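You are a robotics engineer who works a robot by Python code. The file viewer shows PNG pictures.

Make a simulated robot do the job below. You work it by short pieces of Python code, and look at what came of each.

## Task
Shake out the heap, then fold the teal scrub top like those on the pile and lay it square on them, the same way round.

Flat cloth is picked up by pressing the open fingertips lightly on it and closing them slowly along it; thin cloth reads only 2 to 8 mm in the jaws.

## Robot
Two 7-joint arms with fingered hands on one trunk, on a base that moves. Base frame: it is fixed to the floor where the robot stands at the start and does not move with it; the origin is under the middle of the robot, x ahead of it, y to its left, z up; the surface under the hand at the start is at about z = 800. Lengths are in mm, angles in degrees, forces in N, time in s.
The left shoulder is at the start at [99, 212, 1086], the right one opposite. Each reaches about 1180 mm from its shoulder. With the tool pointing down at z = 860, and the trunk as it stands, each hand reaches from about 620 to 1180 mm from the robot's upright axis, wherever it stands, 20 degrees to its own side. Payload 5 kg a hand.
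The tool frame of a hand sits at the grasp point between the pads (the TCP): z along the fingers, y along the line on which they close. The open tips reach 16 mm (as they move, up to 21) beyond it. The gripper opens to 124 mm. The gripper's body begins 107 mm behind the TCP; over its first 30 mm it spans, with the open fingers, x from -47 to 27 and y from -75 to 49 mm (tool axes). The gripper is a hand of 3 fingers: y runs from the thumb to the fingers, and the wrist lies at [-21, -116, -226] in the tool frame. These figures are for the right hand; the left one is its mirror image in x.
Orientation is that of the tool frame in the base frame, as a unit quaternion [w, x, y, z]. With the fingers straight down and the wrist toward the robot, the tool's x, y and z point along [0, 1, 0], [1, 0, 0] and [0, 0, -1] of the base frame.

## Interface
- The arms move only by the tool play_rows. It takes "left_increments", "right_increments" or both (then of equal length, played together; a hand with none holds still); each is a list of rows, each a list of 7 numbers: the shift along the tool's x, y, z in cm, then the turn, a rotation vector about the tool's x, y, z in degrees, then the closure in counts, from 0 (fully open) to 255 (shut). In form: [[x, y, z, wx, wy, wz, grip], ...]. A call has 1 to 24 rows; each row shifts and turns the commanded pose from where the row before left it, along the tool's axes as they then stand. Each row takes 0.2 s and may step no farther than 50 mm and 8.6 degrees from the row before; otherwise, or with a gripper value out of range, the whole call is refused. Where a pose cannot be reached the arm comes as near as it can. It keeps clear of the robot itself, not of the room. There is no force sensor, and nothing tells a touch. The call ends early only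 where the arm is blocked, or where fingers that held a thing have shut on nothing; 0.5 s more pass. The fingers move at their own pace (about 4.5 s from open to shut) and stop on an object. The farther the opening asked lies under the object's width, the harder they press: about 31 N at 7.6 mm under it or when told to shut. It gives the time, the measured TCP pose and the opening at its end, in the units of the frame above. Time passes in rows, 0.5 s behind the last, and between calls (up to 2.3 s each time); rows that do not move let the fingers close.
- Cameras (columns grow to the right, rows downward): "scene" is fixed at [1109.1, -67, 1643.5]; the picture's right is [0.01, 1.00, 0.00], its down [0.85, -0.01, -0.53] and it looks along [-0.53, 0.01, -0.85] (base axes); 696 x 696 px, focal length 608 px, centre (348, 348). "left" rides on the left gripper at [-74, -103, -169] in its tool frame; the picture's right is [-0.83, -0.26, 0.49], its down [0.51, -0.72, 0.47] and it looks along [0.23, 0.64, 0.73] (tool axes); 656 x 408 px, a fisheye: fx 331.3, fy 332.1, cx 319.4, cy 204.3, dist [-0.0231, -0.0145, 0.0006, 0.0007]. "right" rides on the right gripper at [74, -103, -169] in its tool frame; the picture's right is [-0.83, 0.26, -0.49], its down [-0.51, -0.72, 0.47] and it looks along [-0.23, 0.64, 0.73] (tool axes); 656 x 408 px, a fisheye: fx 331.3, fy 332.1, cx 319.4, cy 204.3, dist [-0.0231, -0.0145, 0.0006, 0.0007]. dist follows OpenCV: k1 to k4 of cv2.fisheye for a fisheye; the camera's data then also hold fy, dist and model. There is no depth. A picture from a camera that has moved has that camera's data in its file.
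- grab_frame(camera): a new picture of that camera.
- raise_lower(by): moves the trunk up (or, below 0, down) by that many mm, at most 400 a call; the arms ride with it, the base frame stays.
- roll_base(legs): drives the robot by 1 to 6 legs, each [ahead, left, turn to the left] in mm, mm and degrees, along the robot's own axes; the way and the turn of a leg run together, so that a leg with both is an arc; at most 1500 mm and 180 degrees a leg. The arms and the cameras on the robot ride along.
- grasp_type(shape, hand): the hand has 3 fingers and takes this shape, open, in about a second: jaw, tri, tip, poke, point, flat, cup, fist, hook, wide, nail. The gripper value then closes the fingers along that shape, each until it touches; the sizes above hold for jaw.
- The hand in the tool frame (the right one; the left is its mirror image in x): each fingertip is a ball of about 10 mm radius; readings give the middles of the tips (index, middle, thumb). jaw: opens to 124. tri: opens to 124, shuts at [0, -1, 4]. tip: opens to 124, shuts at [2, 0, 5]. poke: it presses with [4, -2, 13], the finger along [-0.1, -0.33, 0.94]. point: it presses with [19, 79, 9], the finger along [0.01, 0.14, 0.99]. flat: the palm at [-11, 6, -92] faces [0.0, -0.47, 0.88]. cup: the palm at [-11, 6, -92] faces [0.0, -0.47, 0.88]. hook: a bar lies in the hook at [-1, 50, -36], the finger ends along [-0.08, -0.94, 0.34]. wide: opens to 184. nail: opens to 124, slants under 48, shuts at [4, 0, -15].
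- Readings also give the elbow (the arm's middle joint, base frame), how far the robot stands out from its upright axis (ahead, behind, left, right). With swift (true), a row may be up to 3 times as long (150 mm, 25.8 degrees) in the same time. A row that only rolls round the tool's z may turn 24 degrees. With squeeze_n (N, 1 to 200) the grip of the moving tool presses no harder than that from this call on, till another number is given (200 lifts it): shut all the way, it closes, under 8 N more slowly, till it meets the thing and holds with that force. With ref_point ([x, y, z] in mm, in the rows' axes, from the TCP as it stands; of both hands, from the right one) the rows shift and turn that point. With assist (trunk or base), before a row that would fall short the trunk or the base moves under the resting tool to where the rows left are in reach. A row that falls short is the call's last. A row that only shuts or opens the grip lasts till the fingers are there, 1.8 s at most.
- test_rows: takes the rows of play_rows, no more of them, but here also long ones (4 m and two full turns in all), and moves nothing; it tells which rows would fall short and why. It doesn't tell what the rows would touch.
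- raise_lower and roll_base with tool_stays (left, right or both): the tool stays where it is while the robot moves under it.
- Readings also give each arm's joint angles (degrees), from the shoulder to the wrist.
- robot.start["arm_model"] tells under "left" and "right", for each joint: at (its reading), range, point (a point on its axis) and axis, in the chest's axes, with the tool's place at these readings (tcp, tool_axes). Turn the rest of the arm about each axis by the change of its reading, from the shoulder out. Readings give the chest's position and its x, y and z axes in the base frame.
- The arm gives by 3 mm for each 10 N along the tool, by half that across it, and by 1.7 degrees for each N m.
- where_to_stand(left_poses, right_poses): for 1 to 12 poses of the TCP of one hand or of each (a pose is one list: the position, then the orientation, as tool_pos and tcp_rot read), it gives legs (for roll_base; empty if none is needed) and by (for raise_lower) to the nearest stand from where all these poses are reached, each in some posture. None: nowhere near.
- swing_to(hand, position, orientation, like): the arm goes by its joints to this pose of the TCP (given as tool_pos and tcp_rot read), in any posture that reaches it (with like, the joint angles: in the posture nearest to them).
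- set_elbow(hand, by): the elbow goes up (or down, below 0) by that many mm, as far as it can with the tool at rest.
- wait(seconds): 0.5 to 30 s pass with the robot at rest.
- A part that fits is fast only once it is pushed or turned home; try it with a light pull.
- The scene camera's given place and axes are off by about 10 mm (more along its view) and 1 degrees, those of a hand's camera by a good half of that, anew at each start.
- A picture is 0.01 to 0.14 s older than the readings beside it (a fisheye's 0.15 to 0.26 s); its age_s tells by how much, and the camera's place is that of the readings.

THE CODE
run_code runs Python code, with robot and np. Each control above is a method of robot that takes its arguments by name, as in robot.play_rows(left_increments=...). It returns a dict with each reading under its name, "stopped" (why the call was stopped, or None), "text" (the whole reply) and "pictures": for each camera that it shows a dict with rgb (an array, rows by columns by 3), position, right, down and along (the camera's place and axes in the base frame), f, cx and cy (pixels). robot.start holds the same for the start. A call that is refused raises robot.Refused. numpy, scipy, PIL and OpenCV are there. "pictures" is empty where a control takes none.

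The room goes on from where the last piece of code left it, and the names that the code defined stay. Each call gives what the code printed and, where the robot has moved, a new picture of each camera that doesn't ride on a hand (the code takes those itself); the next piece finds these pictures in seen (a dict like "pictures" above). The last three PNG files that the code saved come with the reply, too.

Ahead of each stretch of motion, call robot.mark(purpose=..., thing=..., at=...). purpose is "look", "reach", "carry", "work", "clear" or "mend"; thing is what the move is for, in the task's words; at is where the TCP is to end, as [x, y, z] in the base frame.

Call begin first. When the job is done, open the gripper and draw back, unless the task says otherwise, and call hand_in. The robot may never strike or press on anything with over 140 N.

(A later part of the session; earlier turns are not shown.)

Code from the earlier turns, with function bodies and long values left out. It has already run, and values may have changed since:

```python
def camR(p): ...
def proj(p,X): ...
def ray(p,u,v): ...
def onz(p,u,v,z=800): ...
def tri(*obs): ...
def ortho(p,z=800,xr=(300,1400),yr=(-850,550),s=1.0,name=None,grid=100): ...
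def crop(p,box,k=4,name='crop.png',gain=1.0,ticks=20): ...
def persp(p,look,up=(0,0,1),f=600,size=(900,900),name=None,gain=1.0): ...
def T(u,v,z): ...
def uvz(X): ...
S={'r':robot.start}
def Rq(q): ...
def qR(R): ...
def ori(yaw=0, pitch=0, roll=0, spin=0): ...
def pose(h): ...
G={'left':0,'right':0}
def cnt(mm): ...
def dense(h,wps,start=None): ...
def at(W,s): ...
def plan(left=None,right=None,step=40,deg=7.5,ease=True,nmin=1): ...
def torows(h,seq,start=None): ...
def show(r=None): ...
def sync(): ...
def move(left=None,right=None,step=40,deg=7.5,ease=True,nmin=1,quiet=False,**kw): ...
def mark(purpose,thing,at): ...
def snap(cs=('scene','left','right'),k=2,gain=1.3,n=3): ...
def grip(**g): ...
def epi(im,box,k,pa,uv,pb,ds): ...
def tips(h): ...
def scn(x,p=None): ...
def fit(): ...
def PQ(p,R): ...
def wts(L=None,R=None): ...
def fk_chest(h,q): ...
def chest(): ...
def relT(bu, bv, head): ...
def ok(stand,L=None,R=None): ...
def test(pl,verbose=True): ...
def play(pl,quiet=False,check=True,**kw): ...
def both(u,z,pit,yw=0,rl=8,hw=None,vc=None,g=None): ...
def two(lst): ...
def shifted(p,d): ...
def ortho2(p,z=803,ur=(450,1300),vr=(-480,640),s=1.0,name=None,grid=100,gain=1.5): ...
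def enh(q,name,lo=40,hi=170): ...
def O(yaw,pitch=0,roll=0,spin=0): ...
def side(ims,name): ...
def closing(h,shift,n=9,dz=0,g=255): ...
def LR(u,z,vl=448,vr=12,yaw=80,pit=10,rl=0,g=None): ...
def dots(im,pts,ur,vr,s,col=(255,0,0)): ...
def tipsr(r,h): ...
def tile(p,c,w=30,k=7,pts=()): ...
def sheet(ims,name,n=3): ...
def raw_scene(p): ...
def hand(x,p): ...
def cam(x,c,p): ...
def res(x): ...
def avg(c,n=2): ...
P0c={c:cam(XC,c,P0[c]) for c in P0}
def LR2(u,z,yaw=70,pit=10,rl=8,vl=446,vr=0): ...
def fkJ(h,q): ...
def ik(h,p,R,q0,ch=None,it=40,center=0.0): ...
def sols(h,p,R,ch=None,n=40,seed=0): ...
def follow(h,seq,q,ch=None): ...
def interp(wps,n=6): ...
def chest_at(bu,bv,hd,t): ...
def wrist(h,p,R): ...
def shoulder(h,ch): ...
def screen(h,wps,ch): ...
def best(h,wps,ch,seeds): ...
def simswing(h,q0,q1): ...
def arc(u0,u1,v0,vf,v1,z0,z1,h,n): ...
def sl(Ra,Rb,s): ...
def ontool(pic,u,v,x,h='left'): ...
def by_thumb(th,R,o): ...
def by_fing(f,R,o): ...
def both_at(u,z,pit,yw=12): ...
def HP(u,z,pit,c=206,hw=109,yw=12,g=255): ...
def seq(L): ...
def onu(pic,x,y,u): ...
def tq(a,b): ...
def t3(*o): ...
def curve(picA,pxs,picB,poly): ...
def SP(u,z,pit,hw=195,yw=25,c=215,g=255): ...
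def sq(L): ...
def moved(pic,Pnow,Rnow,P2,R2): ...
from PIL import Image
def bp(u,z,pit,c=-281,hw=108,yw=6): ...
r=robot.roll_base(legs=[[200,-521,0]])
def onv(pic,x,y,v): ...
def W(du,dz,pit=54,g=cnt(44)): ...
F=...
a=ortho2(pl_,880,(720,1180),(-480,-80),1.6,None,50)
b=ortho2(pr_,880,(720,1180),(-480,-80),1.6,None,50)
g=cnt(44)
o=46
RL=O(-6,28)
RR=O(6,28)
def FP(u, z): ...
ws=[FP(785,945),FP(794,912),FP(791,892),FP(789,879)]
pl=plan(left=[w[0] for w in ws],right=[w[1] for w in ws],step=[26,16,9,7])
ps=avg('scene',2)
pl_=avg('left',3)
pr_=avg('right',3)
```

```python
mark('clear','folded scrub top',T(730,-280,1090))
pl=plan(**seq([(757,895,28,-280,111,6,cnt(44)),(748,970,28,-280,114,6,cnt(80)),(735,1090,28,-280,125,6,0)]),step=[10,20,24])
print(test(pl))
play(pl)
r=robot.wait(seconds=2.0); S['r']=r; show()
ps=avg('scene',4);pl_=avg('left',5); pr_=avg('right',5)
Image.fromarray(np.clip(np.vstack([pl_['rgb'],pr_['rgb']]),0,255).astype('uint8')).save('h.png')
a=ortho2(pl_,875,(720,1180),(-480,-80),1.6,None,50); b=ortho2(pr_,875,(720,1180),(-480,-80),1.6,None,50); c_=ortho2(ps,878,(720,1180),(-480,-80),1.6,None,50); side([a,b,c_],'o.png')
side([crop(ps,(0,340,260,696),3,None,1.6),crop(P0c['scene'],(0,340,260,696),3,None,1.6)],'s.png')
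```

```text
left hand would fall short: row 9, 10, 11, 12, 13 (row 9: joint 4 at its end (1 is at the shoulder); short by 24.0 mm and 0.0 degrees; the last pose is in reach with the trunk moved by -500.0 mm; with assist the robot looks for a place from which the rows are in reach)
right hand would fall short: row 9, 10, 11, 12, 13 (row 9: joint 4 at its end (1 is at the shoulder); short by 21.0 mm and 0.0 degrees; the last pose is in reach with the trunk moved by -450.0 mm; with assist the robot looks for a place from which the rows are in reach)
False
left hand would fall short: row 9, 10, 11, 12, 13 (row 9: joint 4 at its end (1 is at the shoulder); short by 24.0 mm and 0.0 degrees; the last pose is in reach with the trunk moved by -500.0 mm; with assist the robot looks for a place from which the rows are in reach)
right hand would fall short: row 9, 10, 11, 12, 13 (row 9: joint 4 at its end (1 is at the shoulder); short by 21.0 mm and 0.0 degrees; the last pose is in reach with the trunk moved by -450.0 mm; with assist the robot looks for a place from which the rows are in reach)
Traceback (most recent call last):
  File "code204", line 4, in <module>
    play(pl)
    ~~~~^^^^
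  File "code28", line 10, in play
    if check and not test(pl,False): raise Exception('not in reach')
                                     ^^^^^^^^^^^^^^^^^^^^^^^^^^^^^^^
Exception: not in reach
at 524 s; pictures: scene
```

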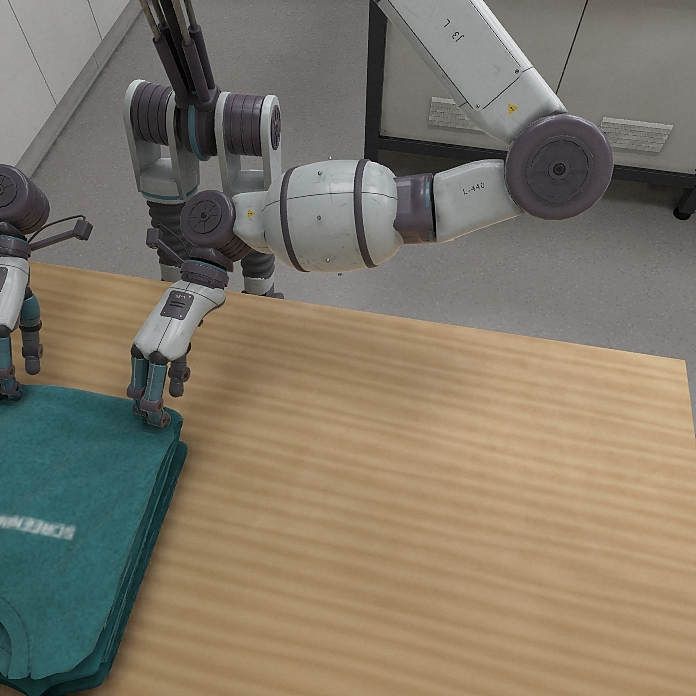

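```python
for (u,z,pit) in [(790,1080,15),(810,1080,15),(830,1080,15)]:
    pl=plan(**seq([(757,895,28,-280,111,6,cnt(44)),(770,970,23,-280,116,6,cnt(80)),(u,z,pit,-280,130,6,0)]),step=[10,20,24])
    if test(pl): break
mark('clear','folded scrub top',T(u,-280,z))
play(pl)
ps=avg('scene',4);pl_=avg('left',5); pr_=avg('right',5)
Image.fromarray(np.clip(np.vstack([pl_['rgb'],pr_['rgb']]),0,255).astype('uint8')).save('h.png')
a=ortho2(pl_,875,(720,1180),(-480,-80),1.6,None,50); b=ortho2(pr_,875,(720,1180),(-480,-80),1.6,None,50); c_=ortho2(ps,878,(720,1180),(-480,-80),1.6,None,50); side([a,b,c_],'o.png')
side([crop(ps,(0,340,260,696),3,None,1.6),crop(P0c['scene'],(0,340,260,696),3,None,1.6)],'s.png')
```

```text
every row is in reach
left [ 745.5 -301.2 1080.4] uvz [ 789.8 -150.7 1080.4] err [-0.3 -0.6  0.4] 0.2 open 117.6 q [77.9, 59.8, -84.8, 143.9, 21.6, -80.7, 81.9] elb [593.1, 213.0, 1273.0]
right [ 695.2 -554.4 1081.1] uvz [ 789.6 -408.8 1081.1] err [-0.1  1.2  1.1] 0.1 open 119.7 q [76.4, 58.5, -83.1, 143.7, 21.5, -81.8, 81.0] elb [359.9, -972.1, 1264.0]
t 527.4 stopped None chest [205.0, -327.5, 1373.2] [-554.0, 10.0]
at 529 s; pictures: scene, h.png, o.png, s.png
```

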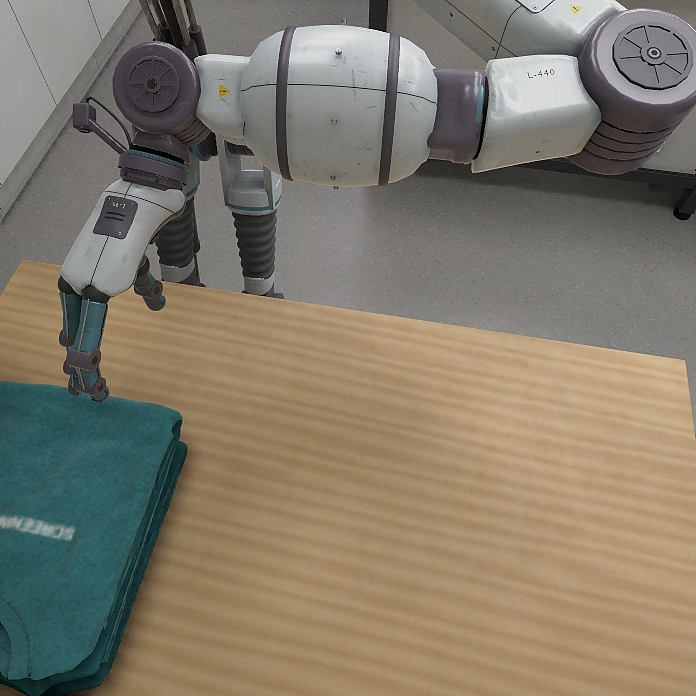

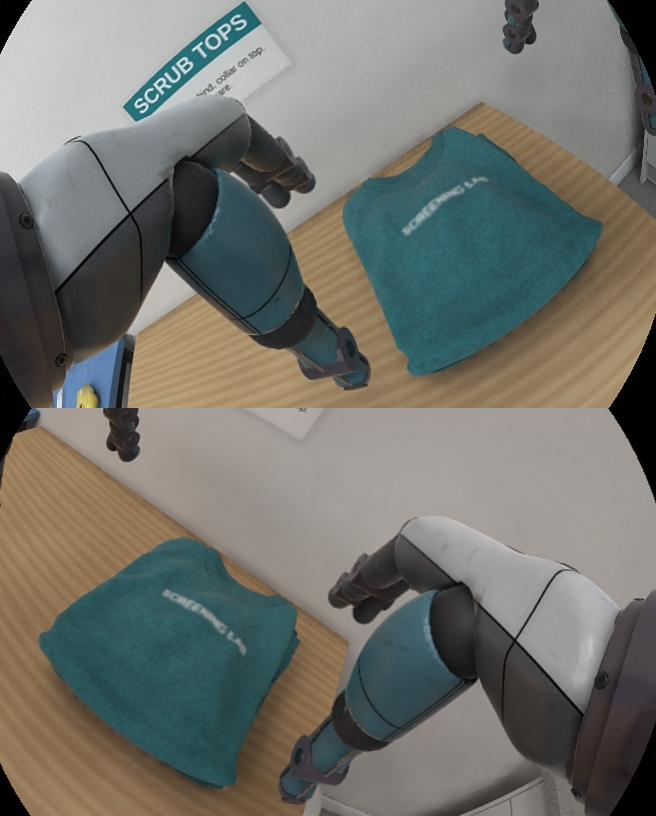

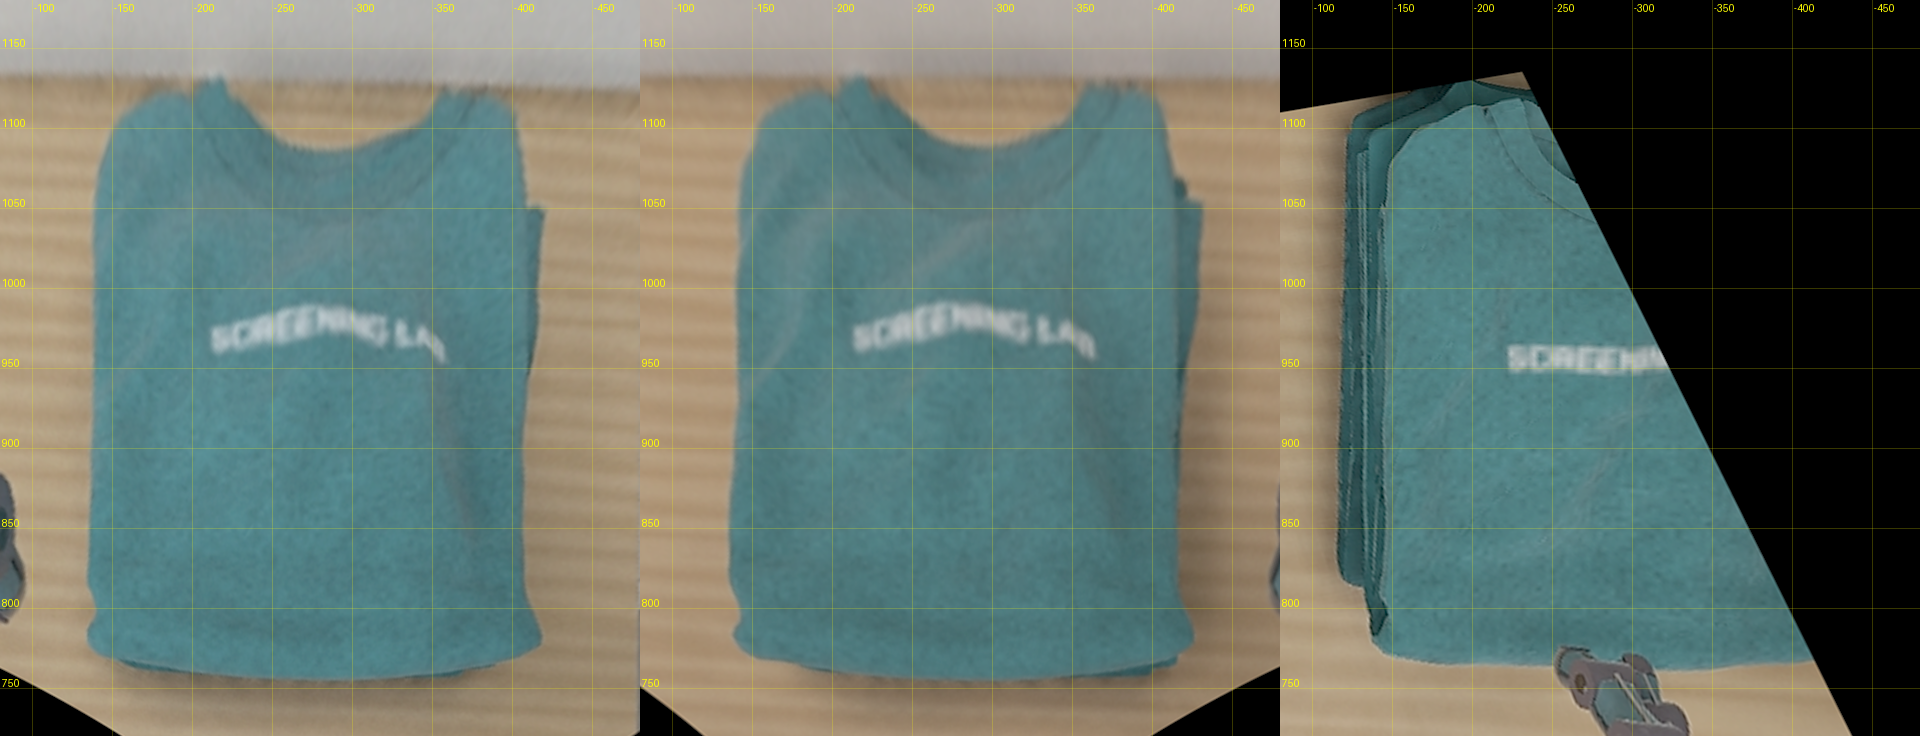

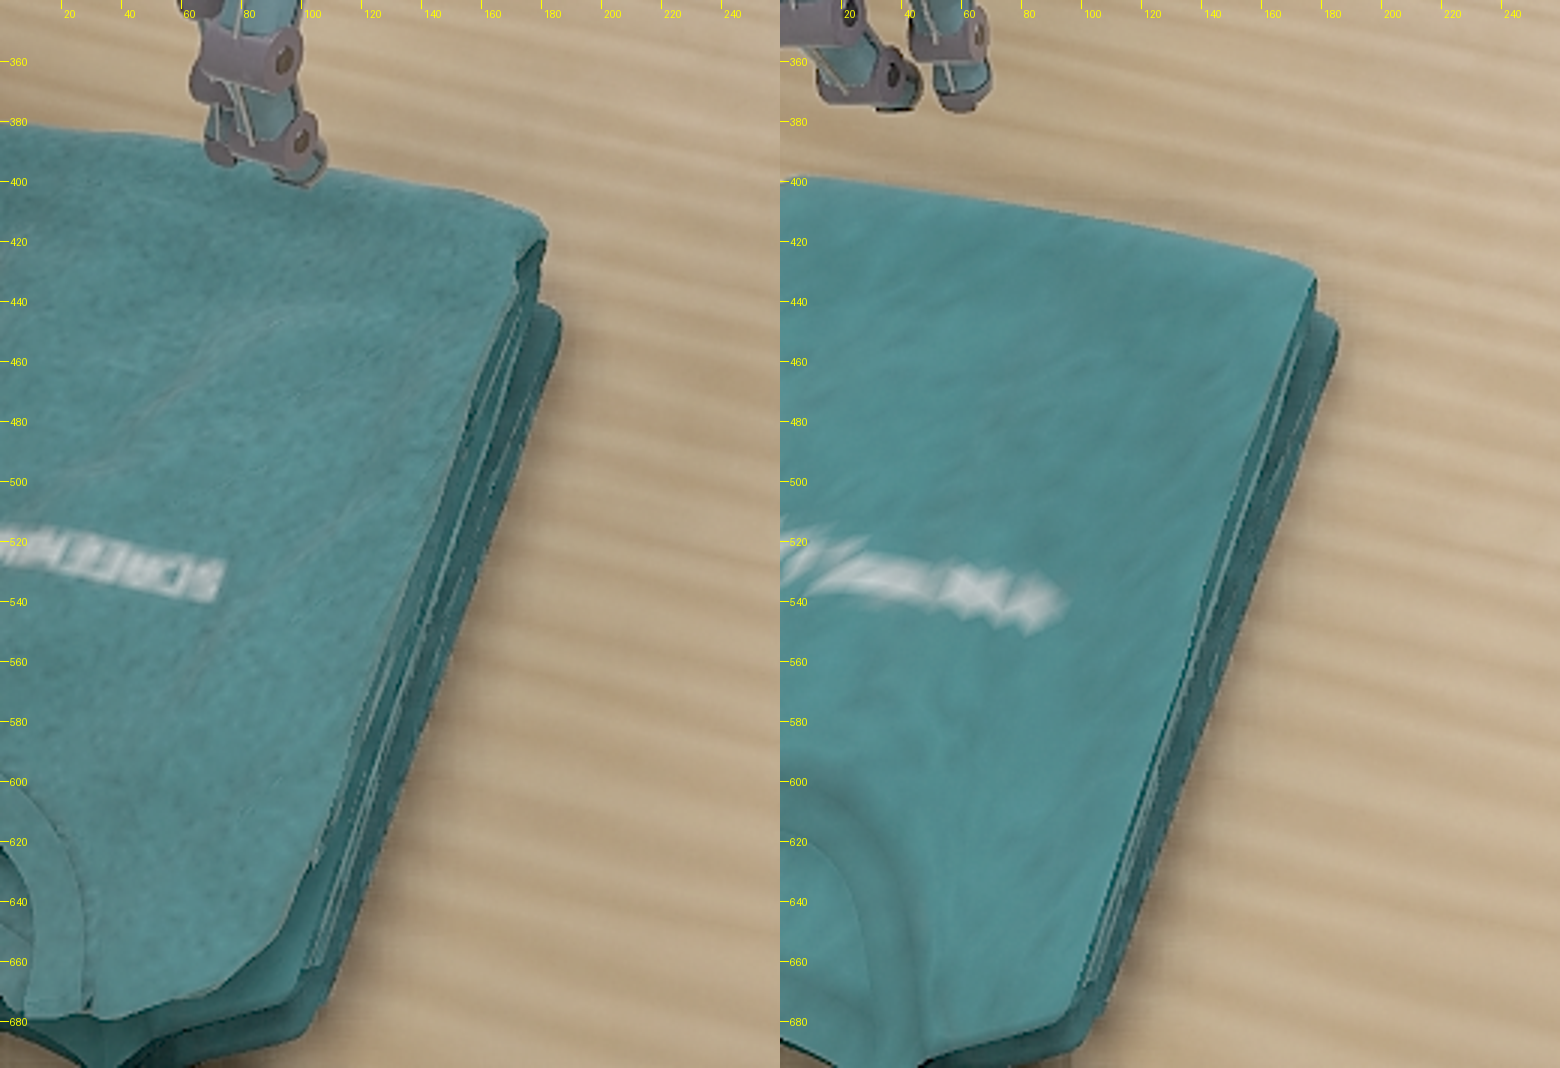

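Request:
hand_in()

```text
Handed in.
```

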